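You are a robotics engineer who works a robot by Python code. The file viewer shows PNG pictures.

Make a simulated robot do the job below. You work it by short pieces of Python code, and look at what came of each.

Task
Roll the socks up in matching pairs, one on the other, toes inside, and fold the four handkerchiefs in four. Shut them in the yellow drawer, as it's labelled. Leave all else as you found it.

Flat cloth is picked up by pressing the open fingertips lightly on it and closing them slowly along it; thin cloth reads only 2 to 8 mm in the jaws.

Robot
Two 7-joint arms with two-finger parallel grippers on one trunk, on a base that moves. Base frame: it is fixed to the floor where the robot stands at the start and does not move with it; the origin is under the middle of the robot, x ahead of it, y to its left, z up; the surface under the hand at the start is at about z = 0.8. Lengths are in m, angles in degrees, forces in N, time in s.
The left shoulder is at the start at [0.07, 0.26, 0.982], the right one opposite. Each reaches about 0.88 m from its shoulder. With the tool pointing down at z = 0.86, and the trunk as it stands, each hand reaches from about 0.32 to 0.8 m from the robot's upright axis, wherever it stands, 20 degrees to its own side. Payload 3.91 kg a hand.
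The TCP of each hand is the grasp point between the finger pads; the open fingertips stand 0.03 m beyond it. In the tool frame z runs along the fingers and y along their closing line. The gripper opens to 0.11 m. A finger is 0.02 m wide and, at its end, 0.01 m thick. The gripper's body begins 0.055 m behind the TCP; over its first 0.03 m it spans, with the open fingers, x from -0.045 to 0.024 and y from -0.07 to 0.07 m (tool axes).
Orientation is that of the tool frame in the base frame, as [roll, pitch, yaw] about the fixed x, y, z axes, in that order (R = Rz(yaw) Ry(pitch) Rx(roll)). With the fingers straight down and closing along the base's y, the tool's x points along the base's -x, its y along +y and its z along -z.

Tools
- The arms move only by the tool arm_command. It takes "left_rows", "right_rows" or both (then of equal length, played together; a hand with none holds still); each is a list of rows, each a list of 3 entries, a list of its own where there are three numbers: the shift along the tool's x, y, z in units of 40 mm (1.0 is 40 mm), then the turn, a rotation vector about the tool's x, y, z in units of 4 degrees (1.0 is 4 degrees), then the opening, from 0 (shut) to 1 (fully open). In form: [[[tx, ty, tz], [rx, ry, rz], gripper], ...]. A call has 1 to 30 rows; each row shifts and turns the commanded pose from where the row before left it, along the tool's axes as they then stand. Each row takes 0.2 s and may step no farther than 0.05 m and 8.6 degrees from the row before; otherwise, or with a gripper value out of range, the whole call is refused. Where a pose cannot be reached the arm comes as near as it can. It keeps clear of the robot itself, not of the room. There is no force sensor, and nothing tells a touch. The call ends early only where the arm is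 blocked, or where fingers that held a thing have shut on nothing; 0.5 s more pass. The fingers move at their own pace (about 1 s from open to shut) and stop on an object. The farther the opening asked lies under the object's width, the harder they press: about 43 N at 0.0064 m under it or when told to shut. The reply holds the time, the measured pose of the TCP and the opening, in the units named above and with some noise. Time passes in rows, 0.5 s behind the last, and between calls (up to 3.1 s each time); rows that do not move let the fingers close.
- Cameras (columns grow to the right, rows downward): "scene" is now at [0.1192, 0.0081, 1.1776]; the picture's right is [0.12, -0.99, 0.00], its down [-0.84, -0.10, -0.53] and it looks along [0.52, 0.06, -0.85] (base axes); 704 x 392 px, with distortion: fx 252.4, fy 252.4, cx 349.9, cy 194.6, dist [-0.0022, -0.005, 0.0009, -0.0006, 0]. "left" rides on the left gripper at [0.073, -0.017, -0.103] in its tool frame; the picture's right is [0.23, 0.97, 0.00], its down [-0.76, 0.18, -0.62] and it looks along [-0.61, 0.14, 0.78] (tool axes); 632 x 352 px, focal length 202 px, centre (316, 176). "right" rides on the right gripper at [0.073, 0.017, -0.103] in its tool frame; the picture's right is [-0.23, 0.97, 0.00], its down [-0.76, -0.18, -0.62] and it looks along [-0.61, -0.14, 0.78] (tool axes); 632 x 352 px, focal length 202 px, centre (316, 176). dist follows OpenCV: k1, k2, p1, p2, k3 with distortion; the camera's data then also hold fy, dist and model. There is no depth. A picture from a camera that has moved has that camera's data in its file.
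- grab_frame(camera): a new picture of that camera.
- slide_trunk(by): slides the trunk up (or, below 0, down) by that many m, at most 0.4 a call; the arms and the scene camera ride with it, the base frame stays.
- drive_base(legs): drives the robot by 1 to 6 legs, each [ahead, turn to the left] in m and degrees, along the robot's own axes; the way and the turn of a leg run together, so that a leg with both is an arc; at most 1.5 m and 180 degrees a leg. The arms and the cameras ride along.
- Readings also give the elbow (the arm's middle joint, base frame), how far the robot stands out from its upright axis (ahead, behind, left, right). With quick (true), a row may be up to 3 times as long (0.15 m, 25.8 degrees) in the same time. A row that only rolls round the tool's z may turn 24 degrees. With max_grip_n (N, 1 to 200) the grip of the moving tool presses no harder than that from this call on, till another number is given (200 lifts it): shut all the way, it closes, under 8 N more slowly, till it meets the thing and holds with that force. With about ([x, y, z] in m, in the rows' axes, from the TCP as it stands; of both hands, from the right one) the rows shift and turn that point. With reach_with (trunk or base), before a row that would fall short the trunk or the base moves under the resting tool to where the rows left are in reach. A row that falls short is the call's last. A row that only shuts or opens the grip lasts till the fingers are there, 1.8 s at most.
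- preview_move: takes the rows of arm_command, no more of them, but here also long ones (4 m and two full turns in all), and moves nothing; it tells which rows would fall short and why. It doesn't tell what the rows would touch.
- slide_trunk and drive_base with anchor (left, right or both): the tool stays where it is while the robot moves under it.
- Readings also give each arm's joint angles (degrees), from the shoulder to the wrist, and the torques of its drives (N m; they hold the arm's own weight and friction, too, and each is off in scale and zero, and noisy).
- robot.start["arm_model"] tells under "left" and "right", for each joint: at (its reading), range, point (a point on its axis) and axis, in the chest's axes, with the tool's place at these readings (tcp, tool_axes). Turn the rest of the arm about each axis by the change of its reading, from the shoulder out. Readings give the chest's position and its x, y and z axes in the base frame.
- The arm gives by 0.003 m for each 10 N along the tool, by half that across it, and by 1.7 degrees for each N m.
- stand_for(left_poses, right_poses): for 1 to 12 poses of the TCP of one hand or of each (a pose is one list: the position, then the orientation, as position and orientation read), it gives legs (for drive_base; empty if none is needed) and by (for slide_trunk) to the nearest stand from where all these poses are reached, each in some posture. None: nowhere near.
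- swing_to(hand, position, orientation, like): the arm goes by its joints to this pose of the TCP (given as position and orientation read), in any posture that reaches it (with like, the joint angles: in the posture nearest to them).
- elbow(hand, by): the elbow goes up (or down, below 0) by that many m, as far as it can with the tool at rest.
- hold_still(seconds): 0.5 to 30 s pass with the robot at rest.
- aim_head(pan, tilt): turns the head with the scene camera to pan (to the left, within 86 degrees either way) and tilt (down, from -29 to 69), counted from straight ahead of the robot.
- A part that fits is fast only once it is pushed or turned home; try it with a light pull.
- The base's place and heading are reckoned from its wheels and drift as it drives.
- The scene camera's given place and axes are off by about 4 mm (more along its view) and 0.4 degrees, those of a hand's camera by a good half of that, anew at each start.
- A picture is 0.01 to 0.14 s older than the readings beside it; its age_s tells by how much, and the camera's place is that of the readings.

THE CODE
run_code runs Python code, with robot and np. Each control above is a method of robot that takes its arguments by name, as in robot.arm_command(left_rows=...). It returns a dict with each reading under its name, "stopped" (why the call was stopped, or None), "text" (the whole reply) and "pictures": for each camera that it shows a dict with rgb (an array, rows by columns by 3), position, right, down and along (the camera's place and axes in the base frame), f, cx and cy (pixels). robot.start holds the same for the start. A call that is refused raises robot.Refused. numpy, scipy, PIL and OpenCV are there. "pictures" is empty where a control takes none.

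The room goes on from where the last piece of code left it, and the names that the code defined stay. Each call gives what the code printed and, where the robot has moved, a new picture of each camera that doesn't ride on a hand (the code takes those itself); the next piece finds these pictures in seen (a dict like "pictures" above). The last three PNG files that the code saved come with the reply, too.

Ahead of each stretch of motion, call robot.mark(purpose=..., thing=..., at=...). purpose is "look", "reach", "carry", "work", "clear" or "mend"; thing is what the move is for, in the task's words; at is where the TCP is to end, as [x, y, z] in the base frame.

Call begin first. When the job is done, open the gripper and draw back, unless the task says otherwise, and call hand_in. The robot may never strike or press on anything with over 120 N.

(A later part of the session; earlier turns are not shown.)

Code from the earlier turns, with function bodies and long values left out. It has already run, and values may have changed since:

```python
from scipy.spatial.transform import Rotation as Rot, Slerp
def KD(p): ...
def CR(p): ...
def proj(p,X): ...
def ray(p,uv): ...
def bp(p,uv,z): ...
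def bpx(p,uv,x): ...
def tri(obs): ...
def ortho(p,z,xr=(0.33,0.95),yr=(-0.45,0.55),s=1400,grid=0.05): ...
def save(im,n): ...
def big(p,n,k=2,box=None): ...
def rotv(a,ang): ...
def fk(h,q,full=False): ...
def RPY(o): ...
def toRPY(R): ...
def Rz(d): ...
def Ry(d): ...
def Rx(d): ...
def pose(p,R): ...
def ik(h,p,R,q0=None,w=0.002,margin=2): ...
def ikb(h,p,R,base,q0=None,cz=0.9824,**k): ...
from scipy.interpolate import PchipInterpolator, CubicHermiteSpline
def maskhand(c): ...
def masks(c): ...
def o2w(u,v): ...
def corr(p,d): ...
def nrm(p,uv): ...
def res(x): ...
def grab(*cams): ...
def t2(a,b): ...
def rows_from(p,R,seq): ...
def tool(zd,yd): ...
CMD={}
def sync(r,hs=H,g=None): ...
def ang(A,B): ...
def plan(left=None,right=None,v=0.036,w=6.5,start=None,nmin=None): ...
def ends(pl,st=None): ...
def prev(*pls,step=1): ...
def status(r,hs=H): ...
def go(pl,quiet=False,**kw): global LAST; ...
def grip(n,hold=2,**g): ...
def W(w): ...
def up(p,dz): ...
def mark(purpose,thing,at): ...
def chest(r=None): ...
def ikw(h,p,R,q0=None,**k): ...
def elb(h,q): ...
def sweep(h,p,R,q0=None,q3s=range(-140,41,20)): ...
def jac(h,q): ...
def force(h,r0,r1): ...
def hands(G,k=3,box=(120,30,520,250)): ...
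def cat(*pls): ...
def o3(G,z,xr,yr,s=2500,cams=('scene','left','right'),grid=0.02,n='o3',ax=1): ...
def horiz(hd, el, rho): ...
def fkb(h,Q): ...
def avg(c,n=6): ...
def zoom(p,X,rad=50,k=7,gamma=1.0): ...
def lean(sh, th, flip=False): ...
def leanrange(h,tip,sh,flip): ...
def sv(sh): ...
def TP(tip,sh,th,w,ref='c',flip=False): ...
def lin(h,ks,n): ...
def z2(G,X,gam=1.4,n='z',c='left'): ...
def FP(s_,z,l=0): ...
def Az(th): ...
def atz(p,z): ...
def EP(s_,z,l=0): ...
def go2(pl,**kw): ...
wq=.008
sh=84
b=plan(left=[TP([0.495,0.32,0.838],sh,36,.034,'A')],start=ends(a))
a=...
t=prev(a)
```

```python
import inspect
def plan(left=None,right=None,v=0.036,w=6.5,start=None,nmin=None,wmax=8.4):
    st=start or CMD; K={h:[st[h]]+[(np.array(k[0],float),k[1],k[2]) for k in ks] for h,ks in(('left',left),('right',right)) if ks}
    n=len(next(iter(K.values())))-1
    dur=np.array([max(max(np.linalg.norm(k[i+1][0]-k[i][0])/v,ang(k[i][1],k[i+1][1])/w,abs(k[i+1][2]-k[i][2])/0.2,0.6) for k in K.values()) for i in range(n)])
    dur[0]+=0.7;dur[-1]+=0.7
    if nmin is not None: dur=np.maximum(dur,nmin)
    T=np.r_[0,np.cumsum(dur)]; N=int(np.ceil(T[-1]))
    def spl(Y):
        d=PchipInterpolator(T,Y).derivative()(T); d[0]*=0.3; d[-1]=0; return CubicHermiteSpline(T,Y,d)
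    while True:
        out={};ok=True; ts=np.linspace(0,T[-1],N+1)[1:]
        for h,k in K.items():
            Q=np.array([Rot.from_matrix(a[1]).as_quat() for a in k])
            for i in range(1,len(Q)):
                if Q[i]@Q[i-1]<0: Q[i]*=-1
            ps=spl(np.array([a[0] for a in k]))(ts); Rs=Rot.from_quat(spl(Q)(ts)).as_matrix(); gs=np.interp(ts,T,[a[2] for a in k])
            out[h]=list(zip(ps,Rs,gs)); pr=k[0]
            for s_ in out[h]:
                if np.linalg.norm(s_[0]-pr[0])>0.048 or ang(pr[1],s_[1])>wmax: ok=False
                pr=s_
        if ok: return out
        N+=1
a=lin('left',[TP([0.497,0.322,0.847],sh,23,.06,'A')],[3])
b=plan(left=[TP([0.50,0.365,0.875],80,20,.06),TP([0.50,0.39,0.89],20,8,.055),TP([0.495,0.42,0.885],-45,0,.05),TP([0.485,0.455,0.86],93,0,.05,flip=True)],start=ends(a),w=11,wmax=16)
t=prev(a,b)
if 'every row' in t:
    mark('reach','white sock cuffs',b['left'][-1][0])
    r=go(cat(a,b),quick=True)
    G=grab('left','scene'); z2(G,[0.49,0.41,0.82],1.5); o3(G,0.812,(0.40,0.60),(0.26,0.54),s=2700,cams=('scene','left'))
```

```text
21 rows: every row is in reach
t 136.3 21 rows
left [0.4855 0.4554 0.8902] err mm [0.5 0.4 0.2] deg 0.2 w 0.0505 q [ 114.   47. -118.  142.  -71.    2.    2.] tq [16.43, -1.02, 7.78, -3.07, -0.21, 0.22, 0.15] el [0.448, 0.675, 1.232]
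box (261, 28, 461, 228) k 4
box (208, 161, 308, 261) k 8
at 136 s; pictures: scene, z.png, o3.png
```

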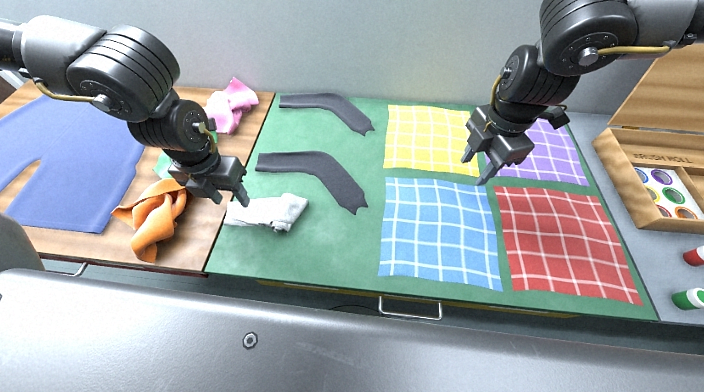

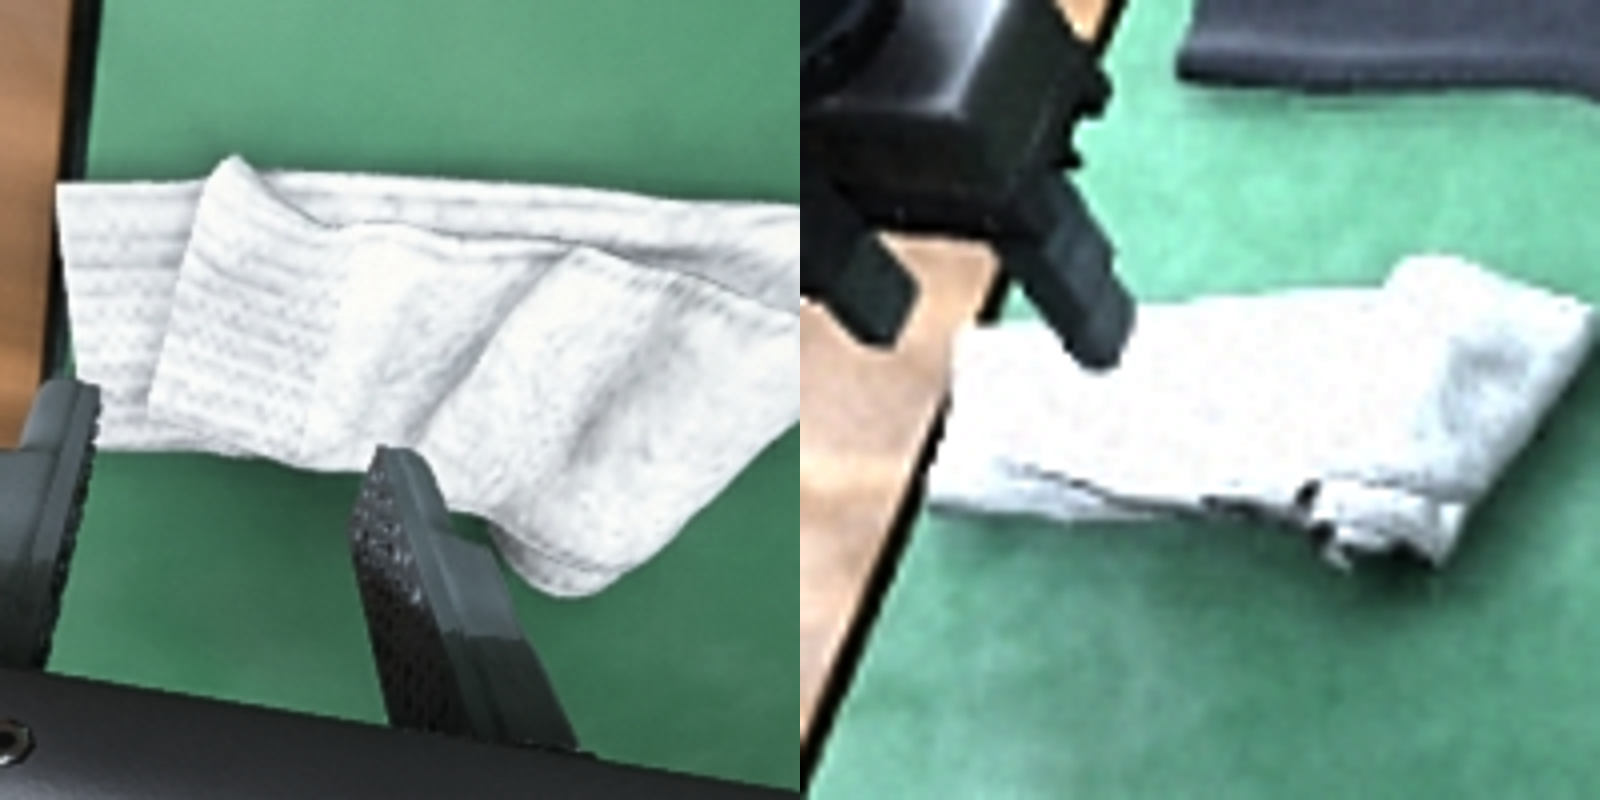

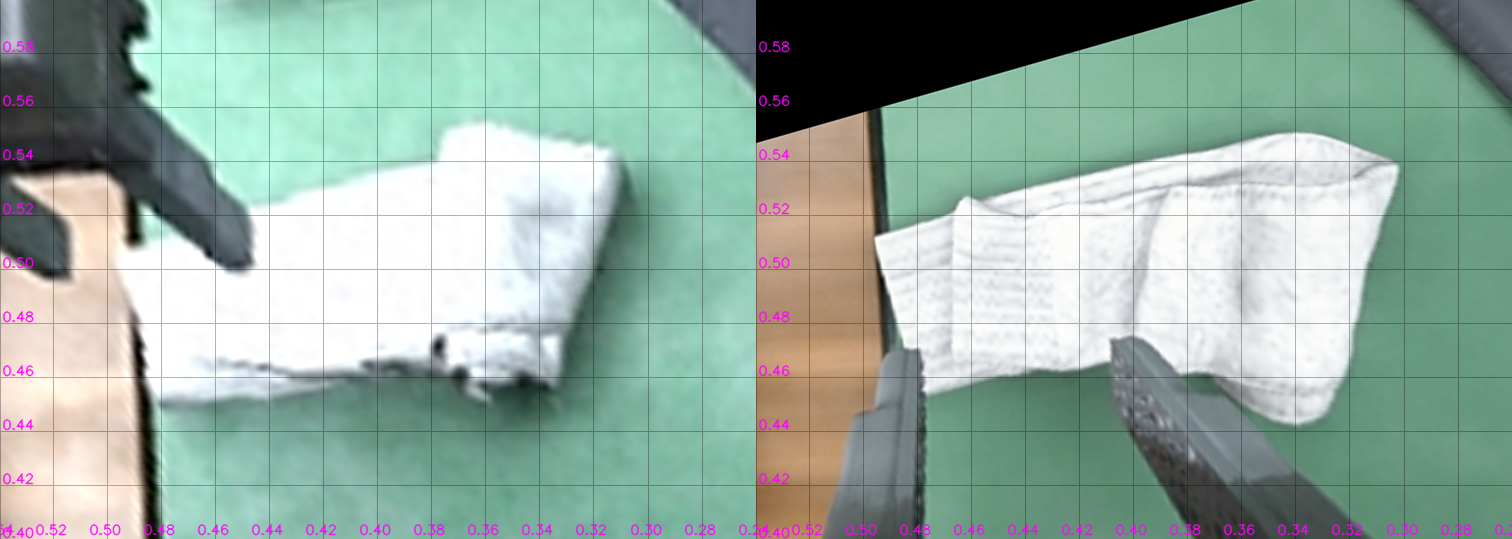

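```python
def TF(tip,sh,th,w,ref='c'): return TP(tip,sh,th,w,ref,True)
E=np.array([0.502,0.321,0]); sh=84; th=-38
a=plan(left=[TF(EP(0.02,0.865),88,-15,.06,'A'),TF(EP(-0.018,0.83),sh,-33,.068,'A'),TF(EP(-0.014,Az(th)),sh,th,.068,'A'),TF(EP(0.0,Az(th)),sh,th,.066,'A')],v=0.022)
wq=.008
k=TF(EP(0.033,Az(th)+.002),sh,th,wq,'A')
b=plan(left=[TF(EP(0.038,0.826),sh,-15,wq),TF(EP(0.028,0.83),88,25,wq),TF(EP(0.015,0.823),92,55,wq,'B')],start={'left':k},v=0.013)
t=prev(a,{'left':[k]},b)
if 'every row' in t:
    mark('work','white socks',a['left'][-1][0])
    r=go(a)
    G=grab('left','scene'); z2(G,EP(0.025,0.82),1.5,n='za')
    r=go(lin('left',[k,k],[6,2]))
    r=go(b)
    G=grab('left','scene'); z2(G,EP(0.025,0.82),1.5)
```

```text
28 rows: every row is in reach
t 138.9 11 rows
left [0.5028 0.3291 0.8514] err mm [0.  0.6 0.3] deg 0.3 w 0.0667 q [ 110.  -14. -130.  124.  -75.   13.   28.] tq [19.86, 5.33, 5.13, -1.97, -0.95, 0.42, 0.12] el [0.549, 0.307, 1.241]
box (222, 40, 422, 240) k 4
box (238, 160, 338, 260) k 8
t 140.9 8 rows
left [0.5038 0.3385 0.8366] err mm [-0.  -0.1  1.3] deg 0.4 w 0.0112 q [ 108.  -14. -132.  124.  -75.   11.   28.] tq [17.82, 4.32, 4.19, -2.7, -0.81, 0.41, 0.09] el [0.554, 0.312, 1.227]
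t 144.7 16 rows
left [0.5028 0.3583 0.8436] err mm [0.  0.1 0.1] deg 0.4 w 0.0102 q [  89.   64. -122.  127.  -18.   12.  -35.] tq [14.27, 2.52, 9.18, -0.62, 0.8, 0.81, 0.18] el [0.371, 0.744, 1.114]
box (196, 41, 396, 241) k 4
box (238, 160, 338, 260) k 8
at 145 s; pictures: scene, za.png, z.png
```

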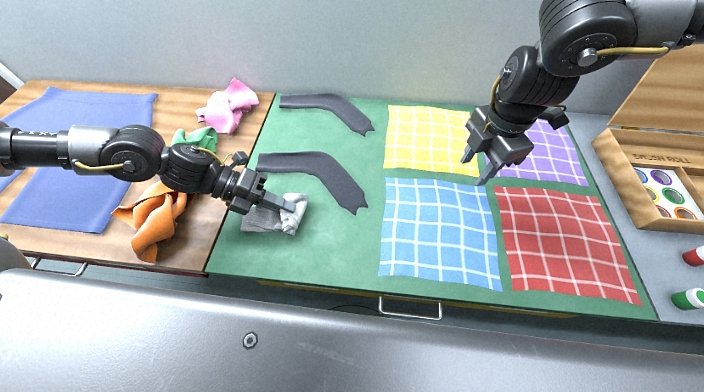

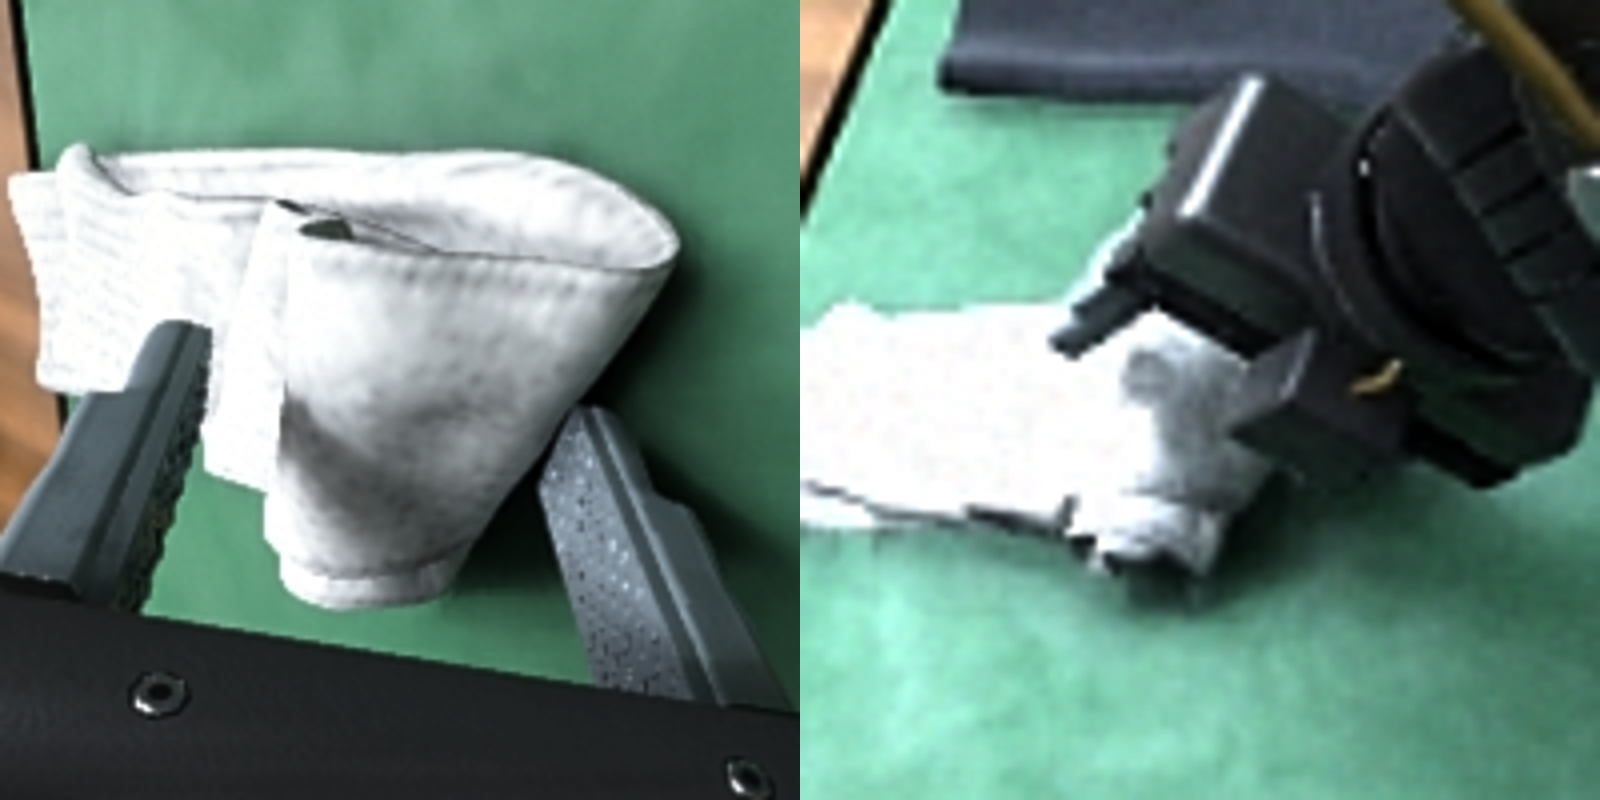

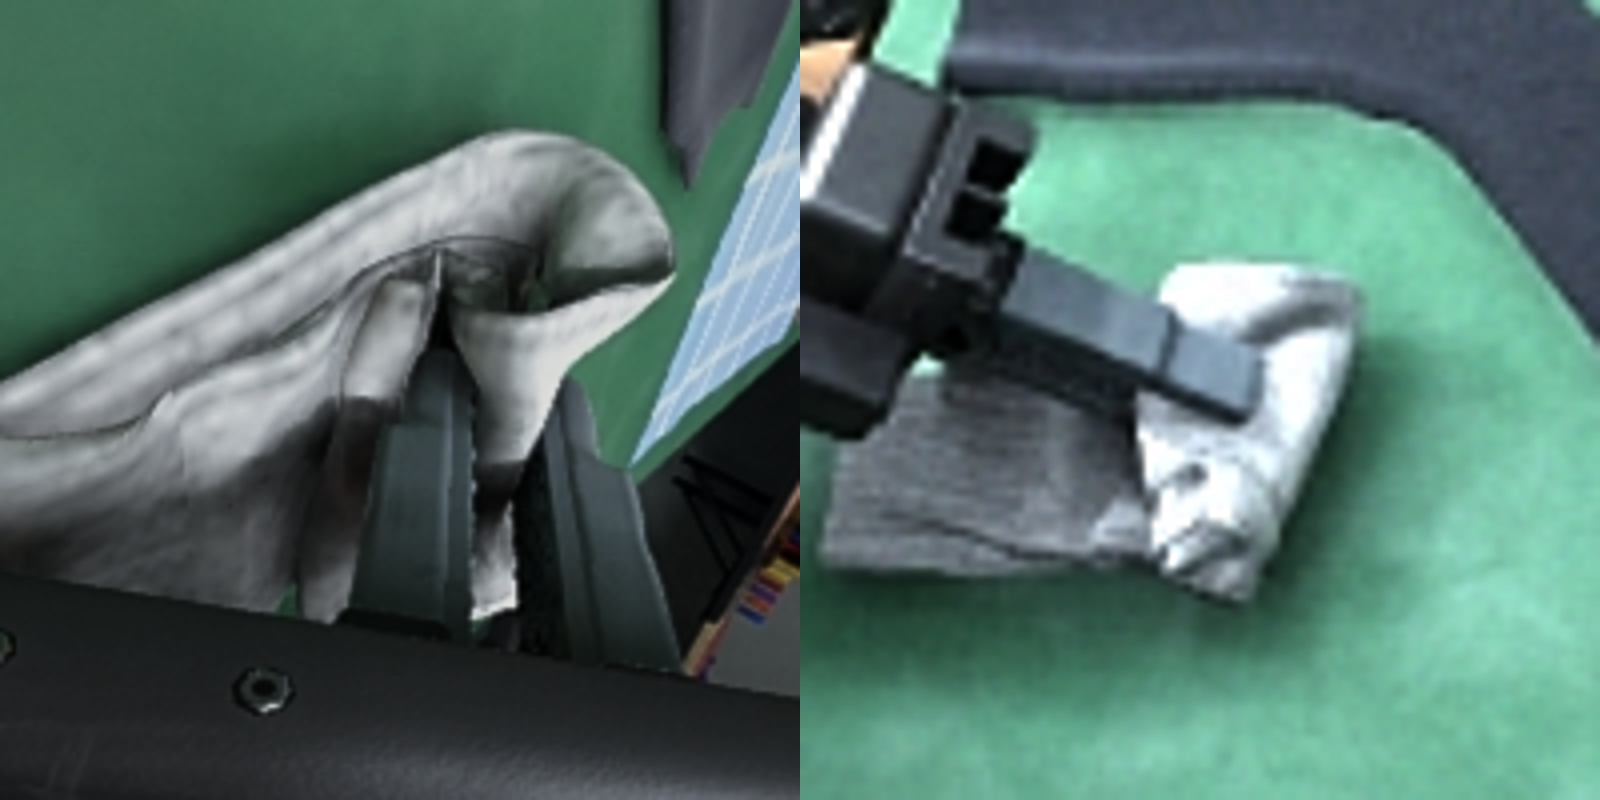

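```python
sh2=92
B0=EP(0.015,0.823)
a=lin('left',[TF(B0+sv(sh2)*0.006+[0,0,.002],sh2,54,.035,'B'),TF(B0+sv(sh2)*0.02+[0,0,.006],sh2,52,.065,'B'),TF(B0+sv(sh2)*0.04+[0,0,.016],sh2,46,.065,'B'),TF(B0+sv(sh2)*0.055+[0,0,.04],sh2,25,.065,'B')],[2,2,2,3])
r=go(a)
G=grab('left','scene'); z2(G,EP(0.035,0.82),1.5); o3(G,0.82,(0.40,0.60),(0.24,0.52),s=2700,cams=('scene','left'))
```

```text
t 147.2 9 rows
left [0.5024 0.3734 0.9043] err mm [ 0.2 -0.7  0.4] deg 0.5 w 0.065 q [ 114.   51. -121.  139.  -46.    4.   -6.] tq [16.13, -1.53, 8.9, -2.61, 0.51, 0.26, 0.07] el [0.426, 0.696, 1.222]
box (193, 7, 393, 207) k 4
box (233, 158, 333, 258) k 8
at 147 s; pictures: scene, z.png, o3.png
```

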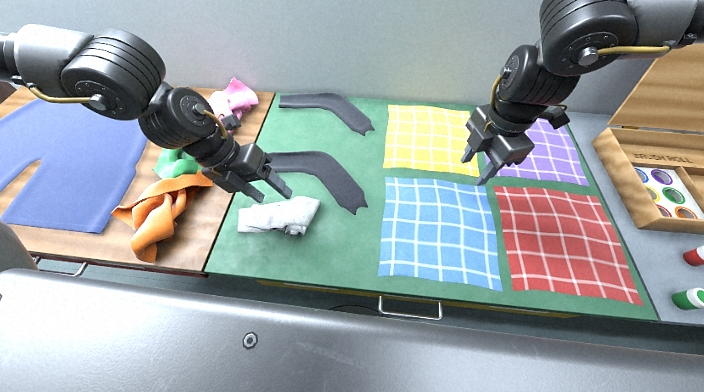

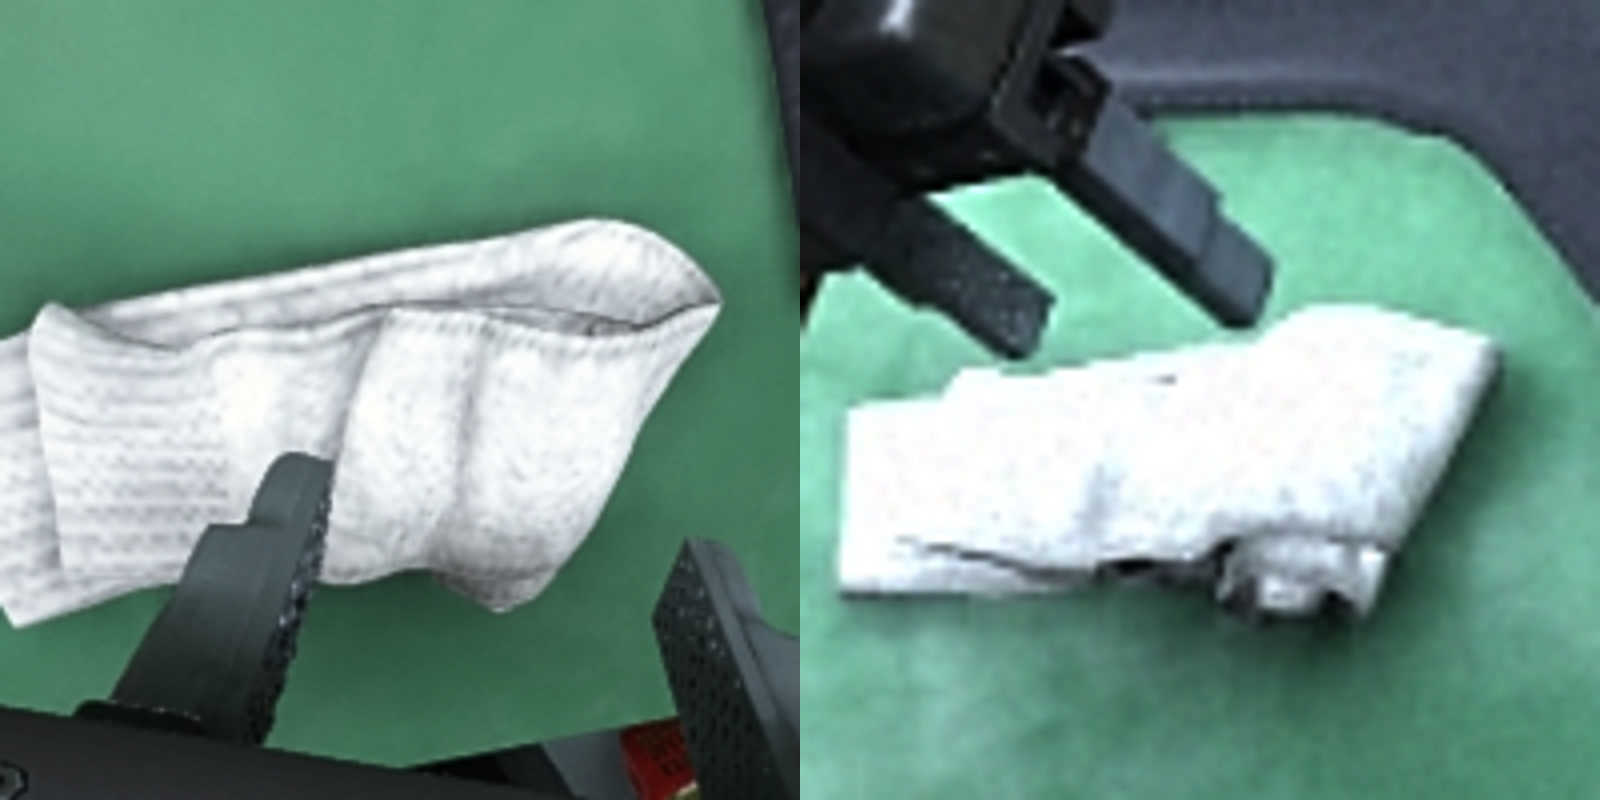

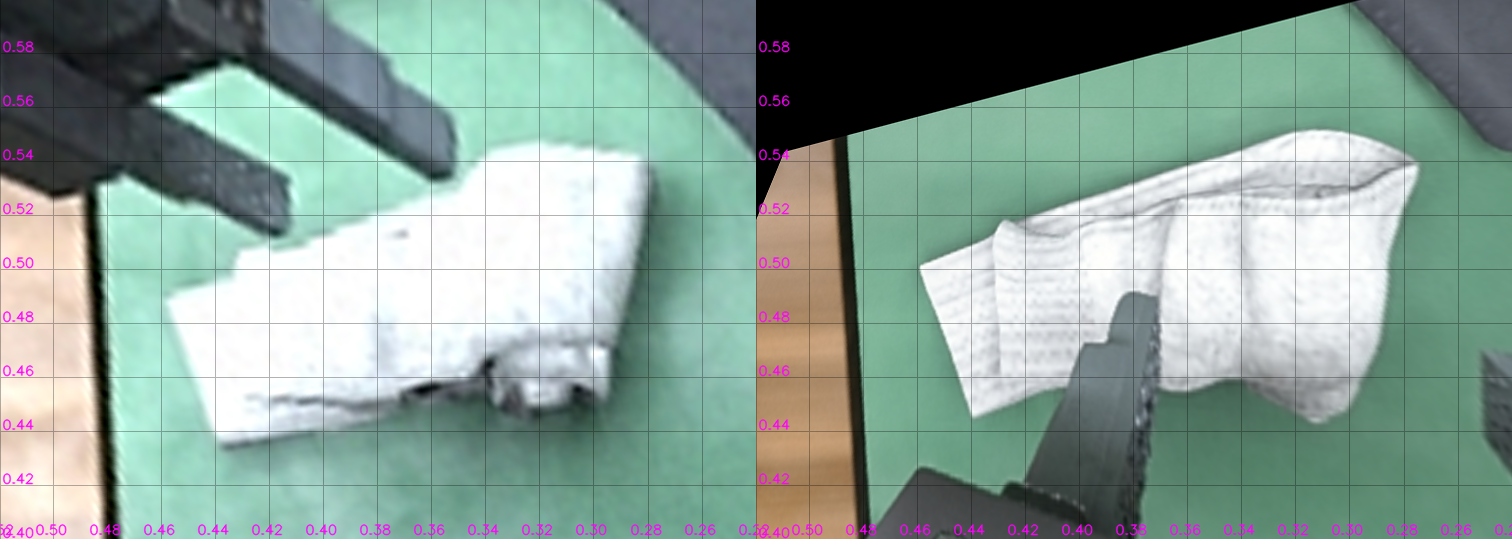

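```python
sh=102
A0=np.array([0.477,0.417,0.8035])
a=plan(left=[TF(up(A0,.03),sh,8,.042,'A'),TF(up(A0,.012),sh,3,.042,'A'),TF(A0,sh,3,.042,'A')],v=0.016)
k=TF(A0,sh,10,.001,'A')
b=plan(left=[TF([0.482,0.39,0.853],100,5,.001),TF([0.49,0.345,0.876],96,-15,.001),TF([0.495,0.312,0.866],92,-32,.001),TF([0.497,0.294,0.848],90,-42,.001)],start={'left':k},v=0.014)
t=prev(a,{'left':[k]},b)
if 'every row' in t:
    r=go(a)
    r=go(lin('left',[TF(A0,sh,5,.02,'A'),k,k],[4,4,1]))
    G=grab('left','scene'); z2(G,[0.48,0.41,0.81],1.5,n='za')
    b1={'left':b['left'][:len(b['left'])//2]}; b2={'left':b['left'][len(b['left'])//2:]}
    r=go(b1)
    G=grab('left','scene'); z2(G,[0.49,0.35,0.84],1.5)
```

```text
26 rows: every row is in reach
t 149.5 9 rows
left [0.4719 0.4387 0.8333] err mm [-0.4 -0.3  0.9] deg 0.1 w 0.0429 q [ 107.   44. -127.  142.  -62.  -11.   11.] tq [15.75, -0.77, 5.91, -1.67, -0.09, 0.14, 0.11] el [0.47, 0.662, 1.202]
t 151.8 9 rows
left [0.4755 0.4226 0.8342] err mm [-0.3  0.   1.2] deg 0.2 w 0.0046 q [ 106.   48. -124.  142.  -58.  -12.    6.] tq [16.13, 0.16, 7.2, -1.6, 0.16, 0.18, 0.1] el [0.453, 0.682, 1.189]
box (225, 44, 425, 244) k 4
box (208, 167, 308, 267) k 8
t 153.9 8 rows
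left [0.4871 0.36   0.9006] err mm [-0.3  0.5 -0.1] deg 0.1 w 0.0046 q [ 123.   17. -128.  140.  -56.    5.   28.] tq [18.28, 1.91, 5.97, -2.47, -0.25, 0.06, 0.06] el [0.514, 0.511, 1.315]
box (233, 27, 433, 227) k 4
box (232, 161, 332, 261) k 8
at 154 s; pictures: scene, za.png, z.png
```

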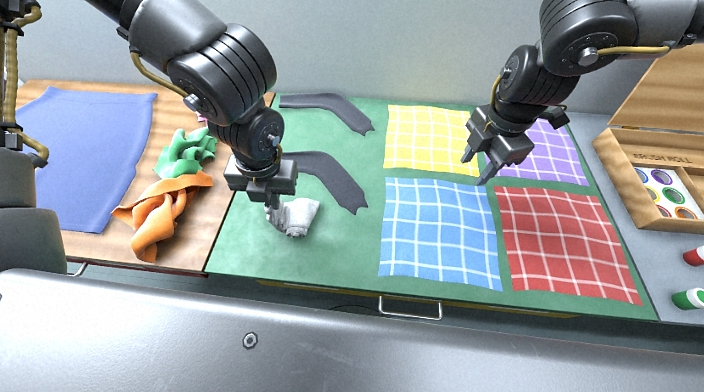

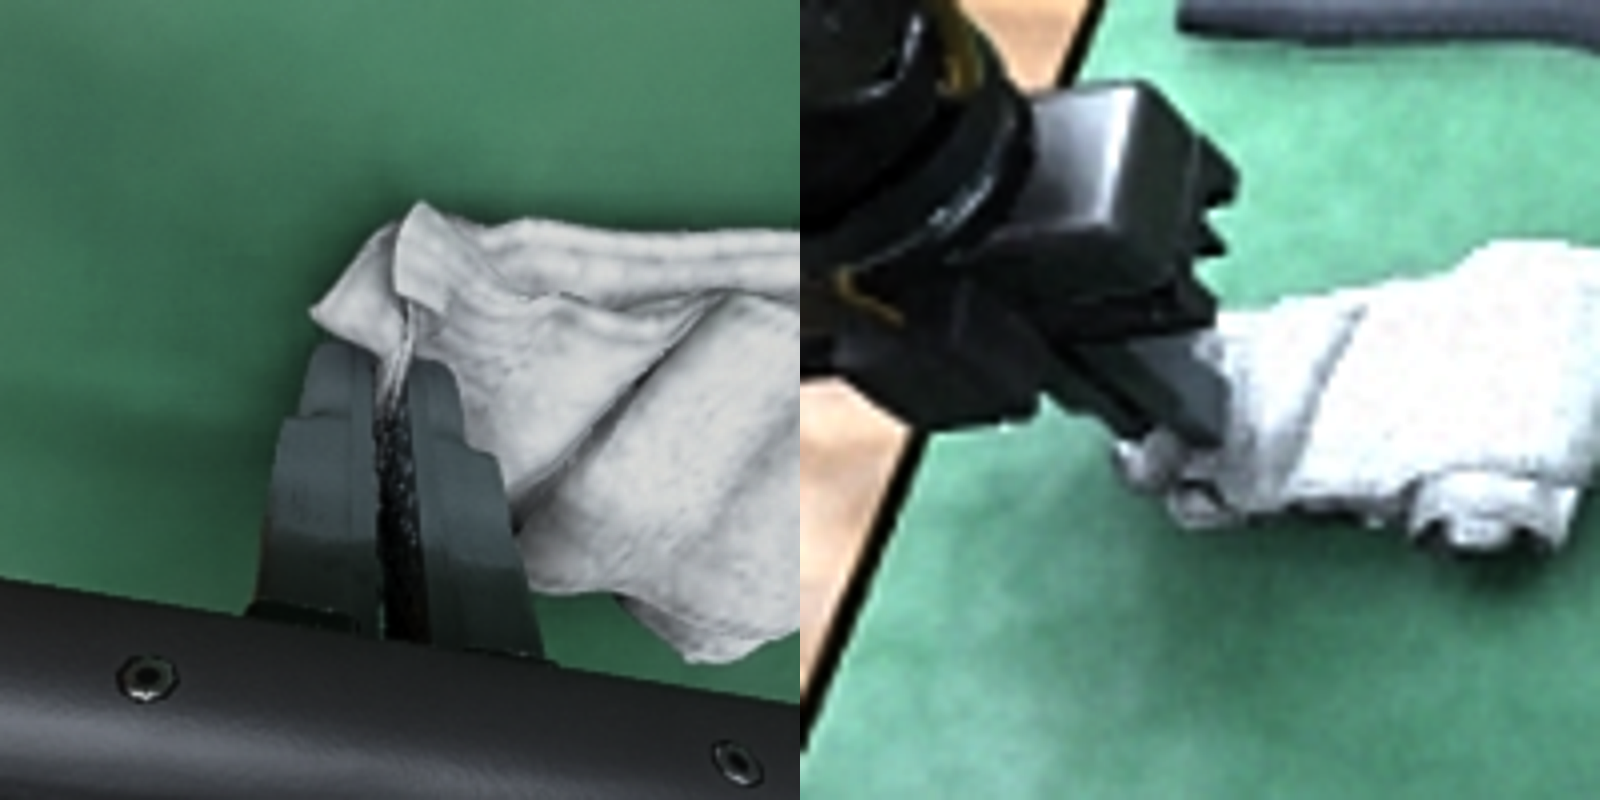

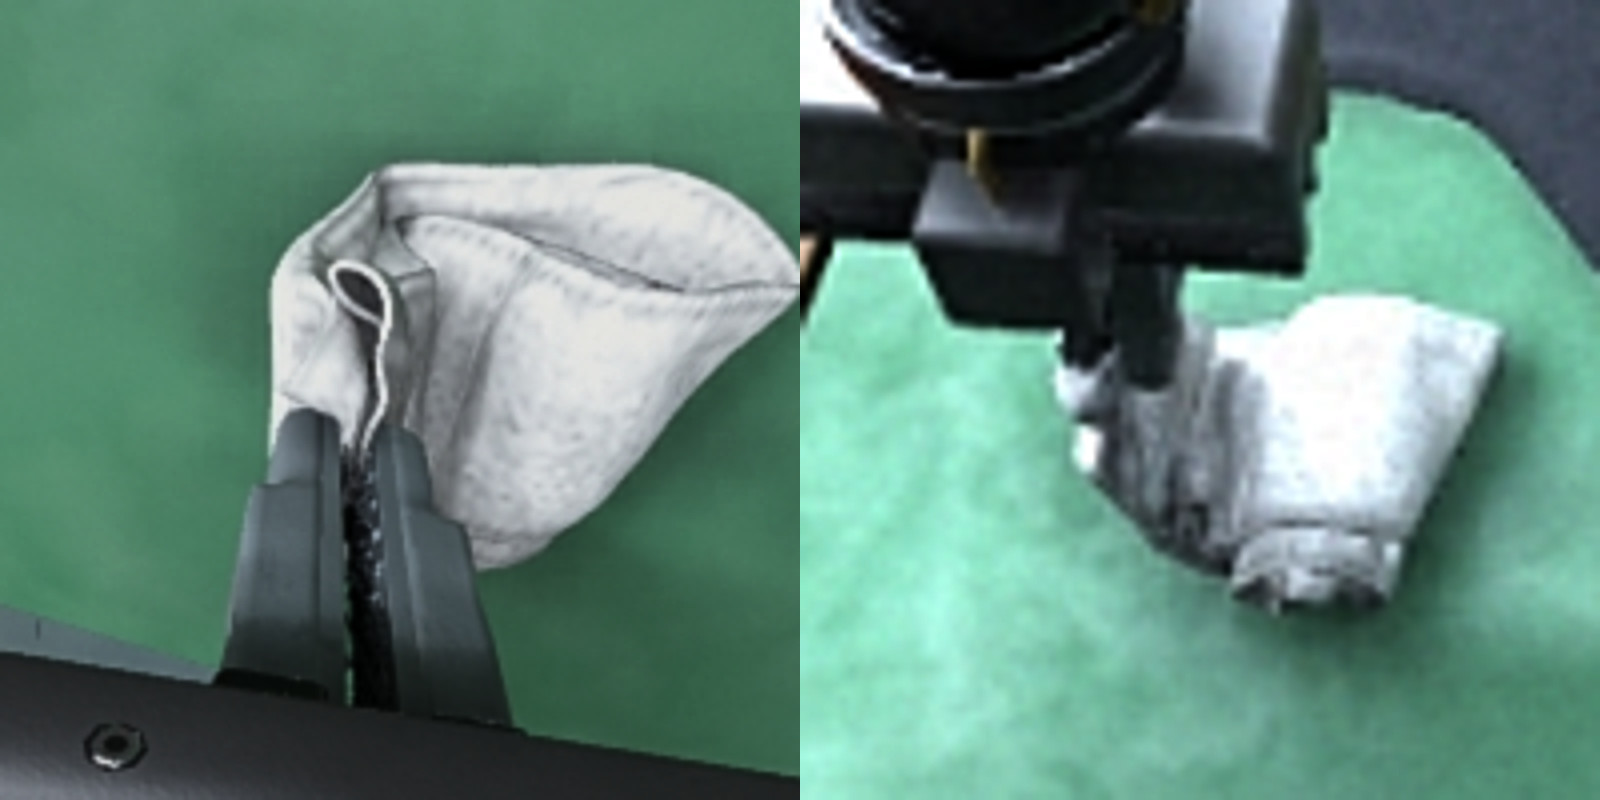

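```python
r=go(b2)
G=grab('left','scene'); z2(G,[0.495,0.31,0.83],1.5)
```

```text
t 159.6 8 rows
left [0.4968 0.2736 0.8697] err mm [-0.2 -0.3 -0.6] deg 0.2 w 0.0043 q [ 113.  -23. -127.  114.  -76.   27.   29.] tq [18.24, 6.69, 4.58, -2.7, -1.03, 0.48, 0.2] el [0.526, 0.253, 1.25]
box (213, 29, 413, 229) k 4
box (251, 164, 351, 264) k 8
at 160 s; pictures: scene, z.png
```

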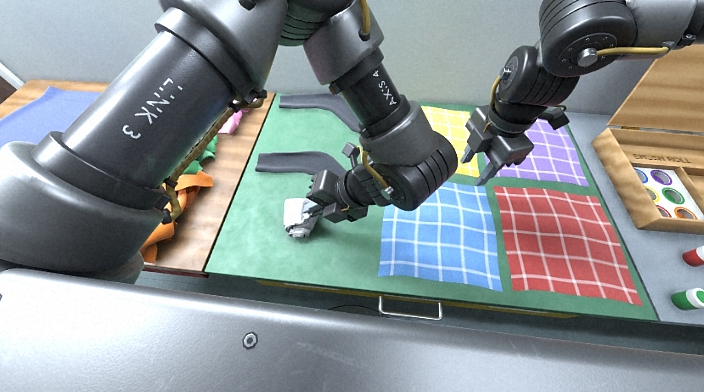

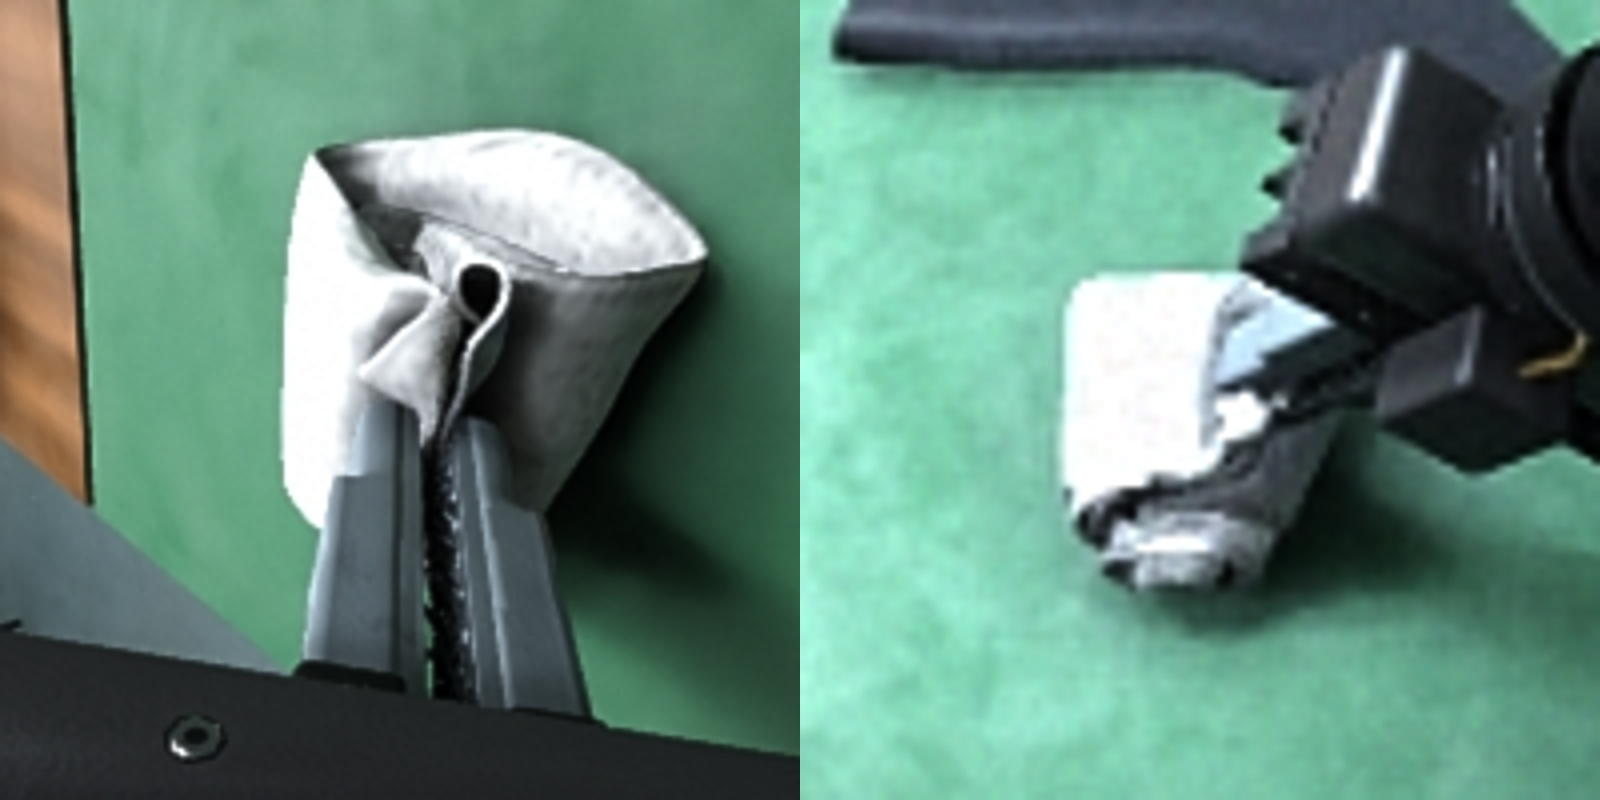

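```python
A1=np.array([0.497,0.287,0.839])
a=lin('left',[TF(A1,90,-37,.001,'A'),TF(A1+[0,-0.003,-0.002],90,-34,.03,'A'),TF(A1+[0,-0.022,-0.004],90,-27,.04,'A'),TF(A1+[0,-0.028,0.03],90,-15,.045,'A')],[3,3,3,3])
t=prev(a)
if 'every row' in t:
    mark('clear','white sock roll',a['left'][-1][0])
    r=go(a)
    G=grab('left','scene'); z2(G,[0.495,0.31,0.83],1.5)
```

```text
12 rows: every row is in reach
t 162.8 12 rows
left [0.496  0.2732 0.9043] err mm [-1.   0.2  0.5] deg 0.3 w 0.0436 q [ 118.   -0. -117.  130.  -65.   14.   30.] tq [19.17, 4.58, 6.4, -3.5, -0.49, 0.26, 0.16] el [0.538, 0.392, 1.302]
box (196, 12, 396, 212) k 4
box (251, 164, 351, 264) k 8
at 163 s; pictures: scene, z.png
```

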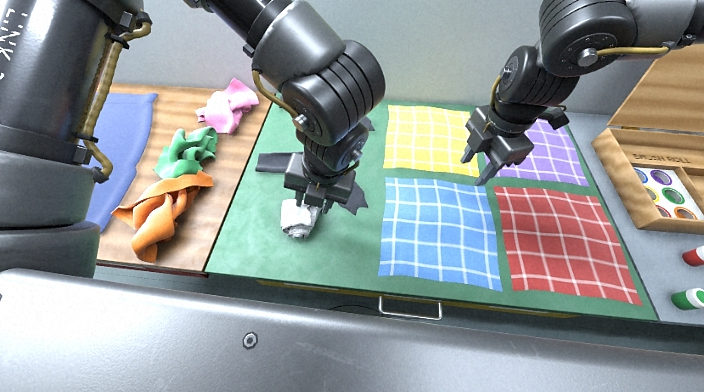

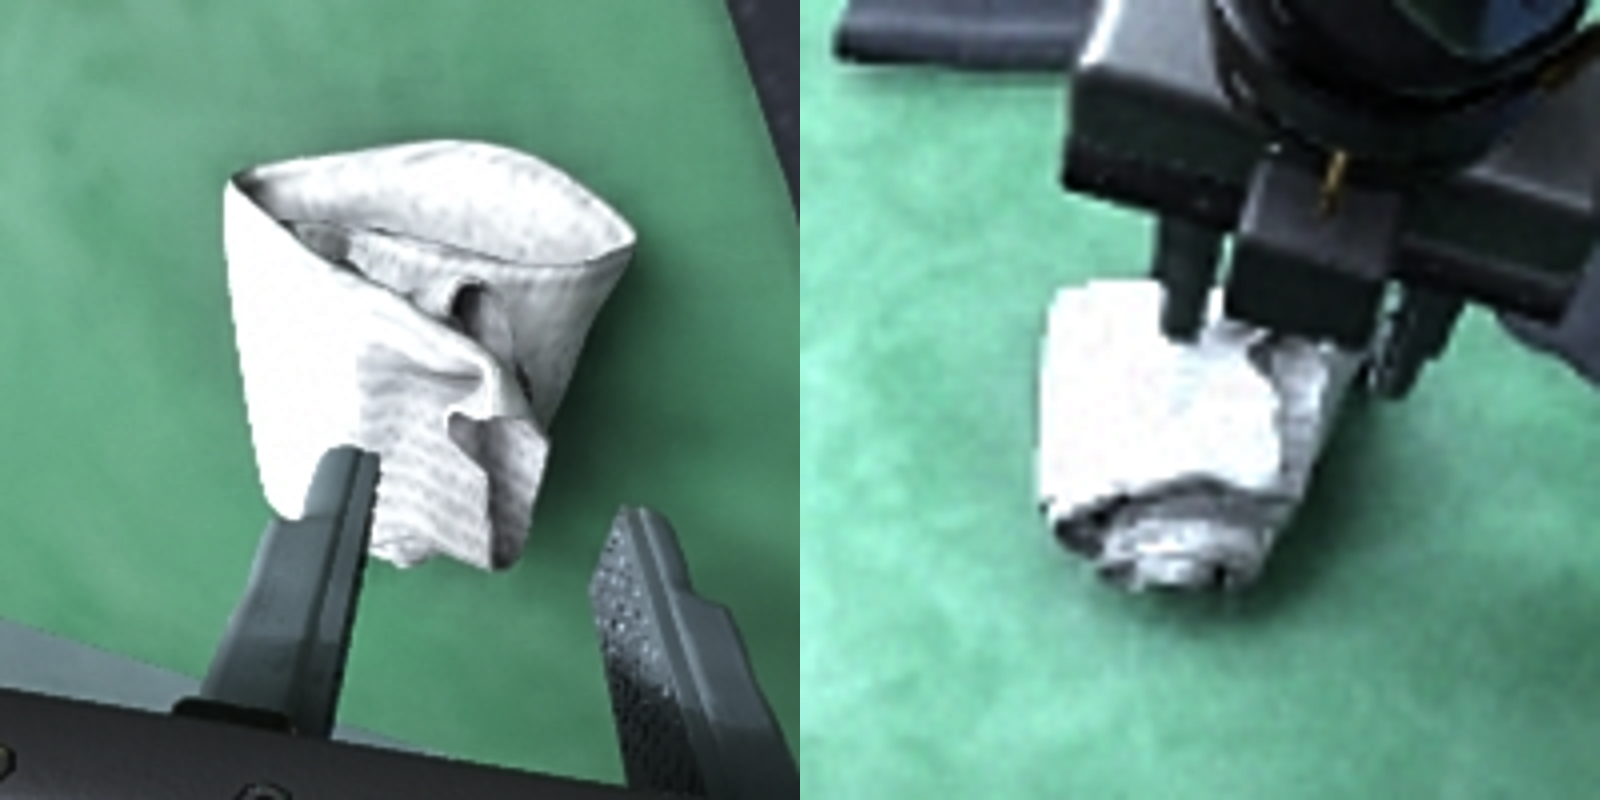

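```python
def TT(tip,ch,tilt,w):
    """closing line (tool y) along heading ch; fingers lean by tilt so that they point toward the camera side (+x tool)"""
    y=sv(ch); z0=np.array([0,0,-1.]); x0=np.cross(y,z0); t=np.radians(tilt)
    R=tool(z0*np.cos(t)+x0*np.sin(t),y); tip=np.array(tip,float)+[0,0,0.007*abs(np.sin(t))]
    return (tip-0.03*R[:,2],R,W(w))
print(TT([0,0,0],-85,30,0)[1][:,2],TT([0,0,0],-60,25,0)[1][:,2])
cl=np.array([0.889,0.474,0.8025]); cr=np.array([0.814,0.217,0.8025])
a=plan(left=[TT([0.60,0.33,0.92],-88,5,.04),TT(cl+[-0.04,-0.01,0.065],-84,27,.026),TT(up(cl,.022),-84,30,.026)],
       right=[TT([0.68,0.02,0.91],-125,8,.04),TT(cr+[-0.03,-0.035,0.06],-70,22,.026),TT(up(cr,.022),-62,25,.026)],w=7.5)
dl=np.array([0.648,0.457,0.812]); dr=np.array([0.559,0.204,0.812])
b=plan(left=[TT(cl,-84,30,0),TT(cl+[-0.05,-0.005,.11],-84,28,0),TT(dl+[0.09,-0.02,.11],-84,10,0),TT(dl,-84,0,0)],right=[TT(cr,-62,25,0),TT(cr+[-0.05,0,.11],-62,25,0),TT(dr+[0.09,-0.02,.11],-62,8,0),TT(dr,-62,0,0)],start=ends(a))
t=prev(a,b)
if 'every row' in t:
    mark('reach','black sock',TT(cl,-84,30,0)[0])
    r=go(a)
    G=grab(); big(G['scene'],'scene',4,(220,40,460,240)); hands(G)
    o3(G,0.806,(0.76,0.96),(0.15,0.55),s=1900,cams=('left','right'))
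```

```text
[ 0.4981  0.0436 -0.866 ] [ 0.366   0.2113 -0.9063]
30 rows: every row is in reach
t 166.6 16 rows
left [0.8733 0.4721 0.8544] err mm [-0.8 -0.3  0.4] deg 0.1 w 0.0267 q [  98.   25. -122.   66.  -46.   -5.  -41.] tq [28.94, 1.93, 8.96, -4.55, 0.34, -0.56, 0.15] el [0.545, 0.557, 1.167]
right [0.8022 0.2112 0.8553] err mm [-0.6  0.2  0.7] deg 0.5 w 0.0267 q [ 102.   -7. -126.   68.  -43.    4.  -33.] tq [23.04, 1.81, 5.44, -3.78, 0.62, -0.39, 0.15] el [0.588, -0.025, 1.194]
at 167 s; pictures: scene, scene.png, hands.png, o3.png
```

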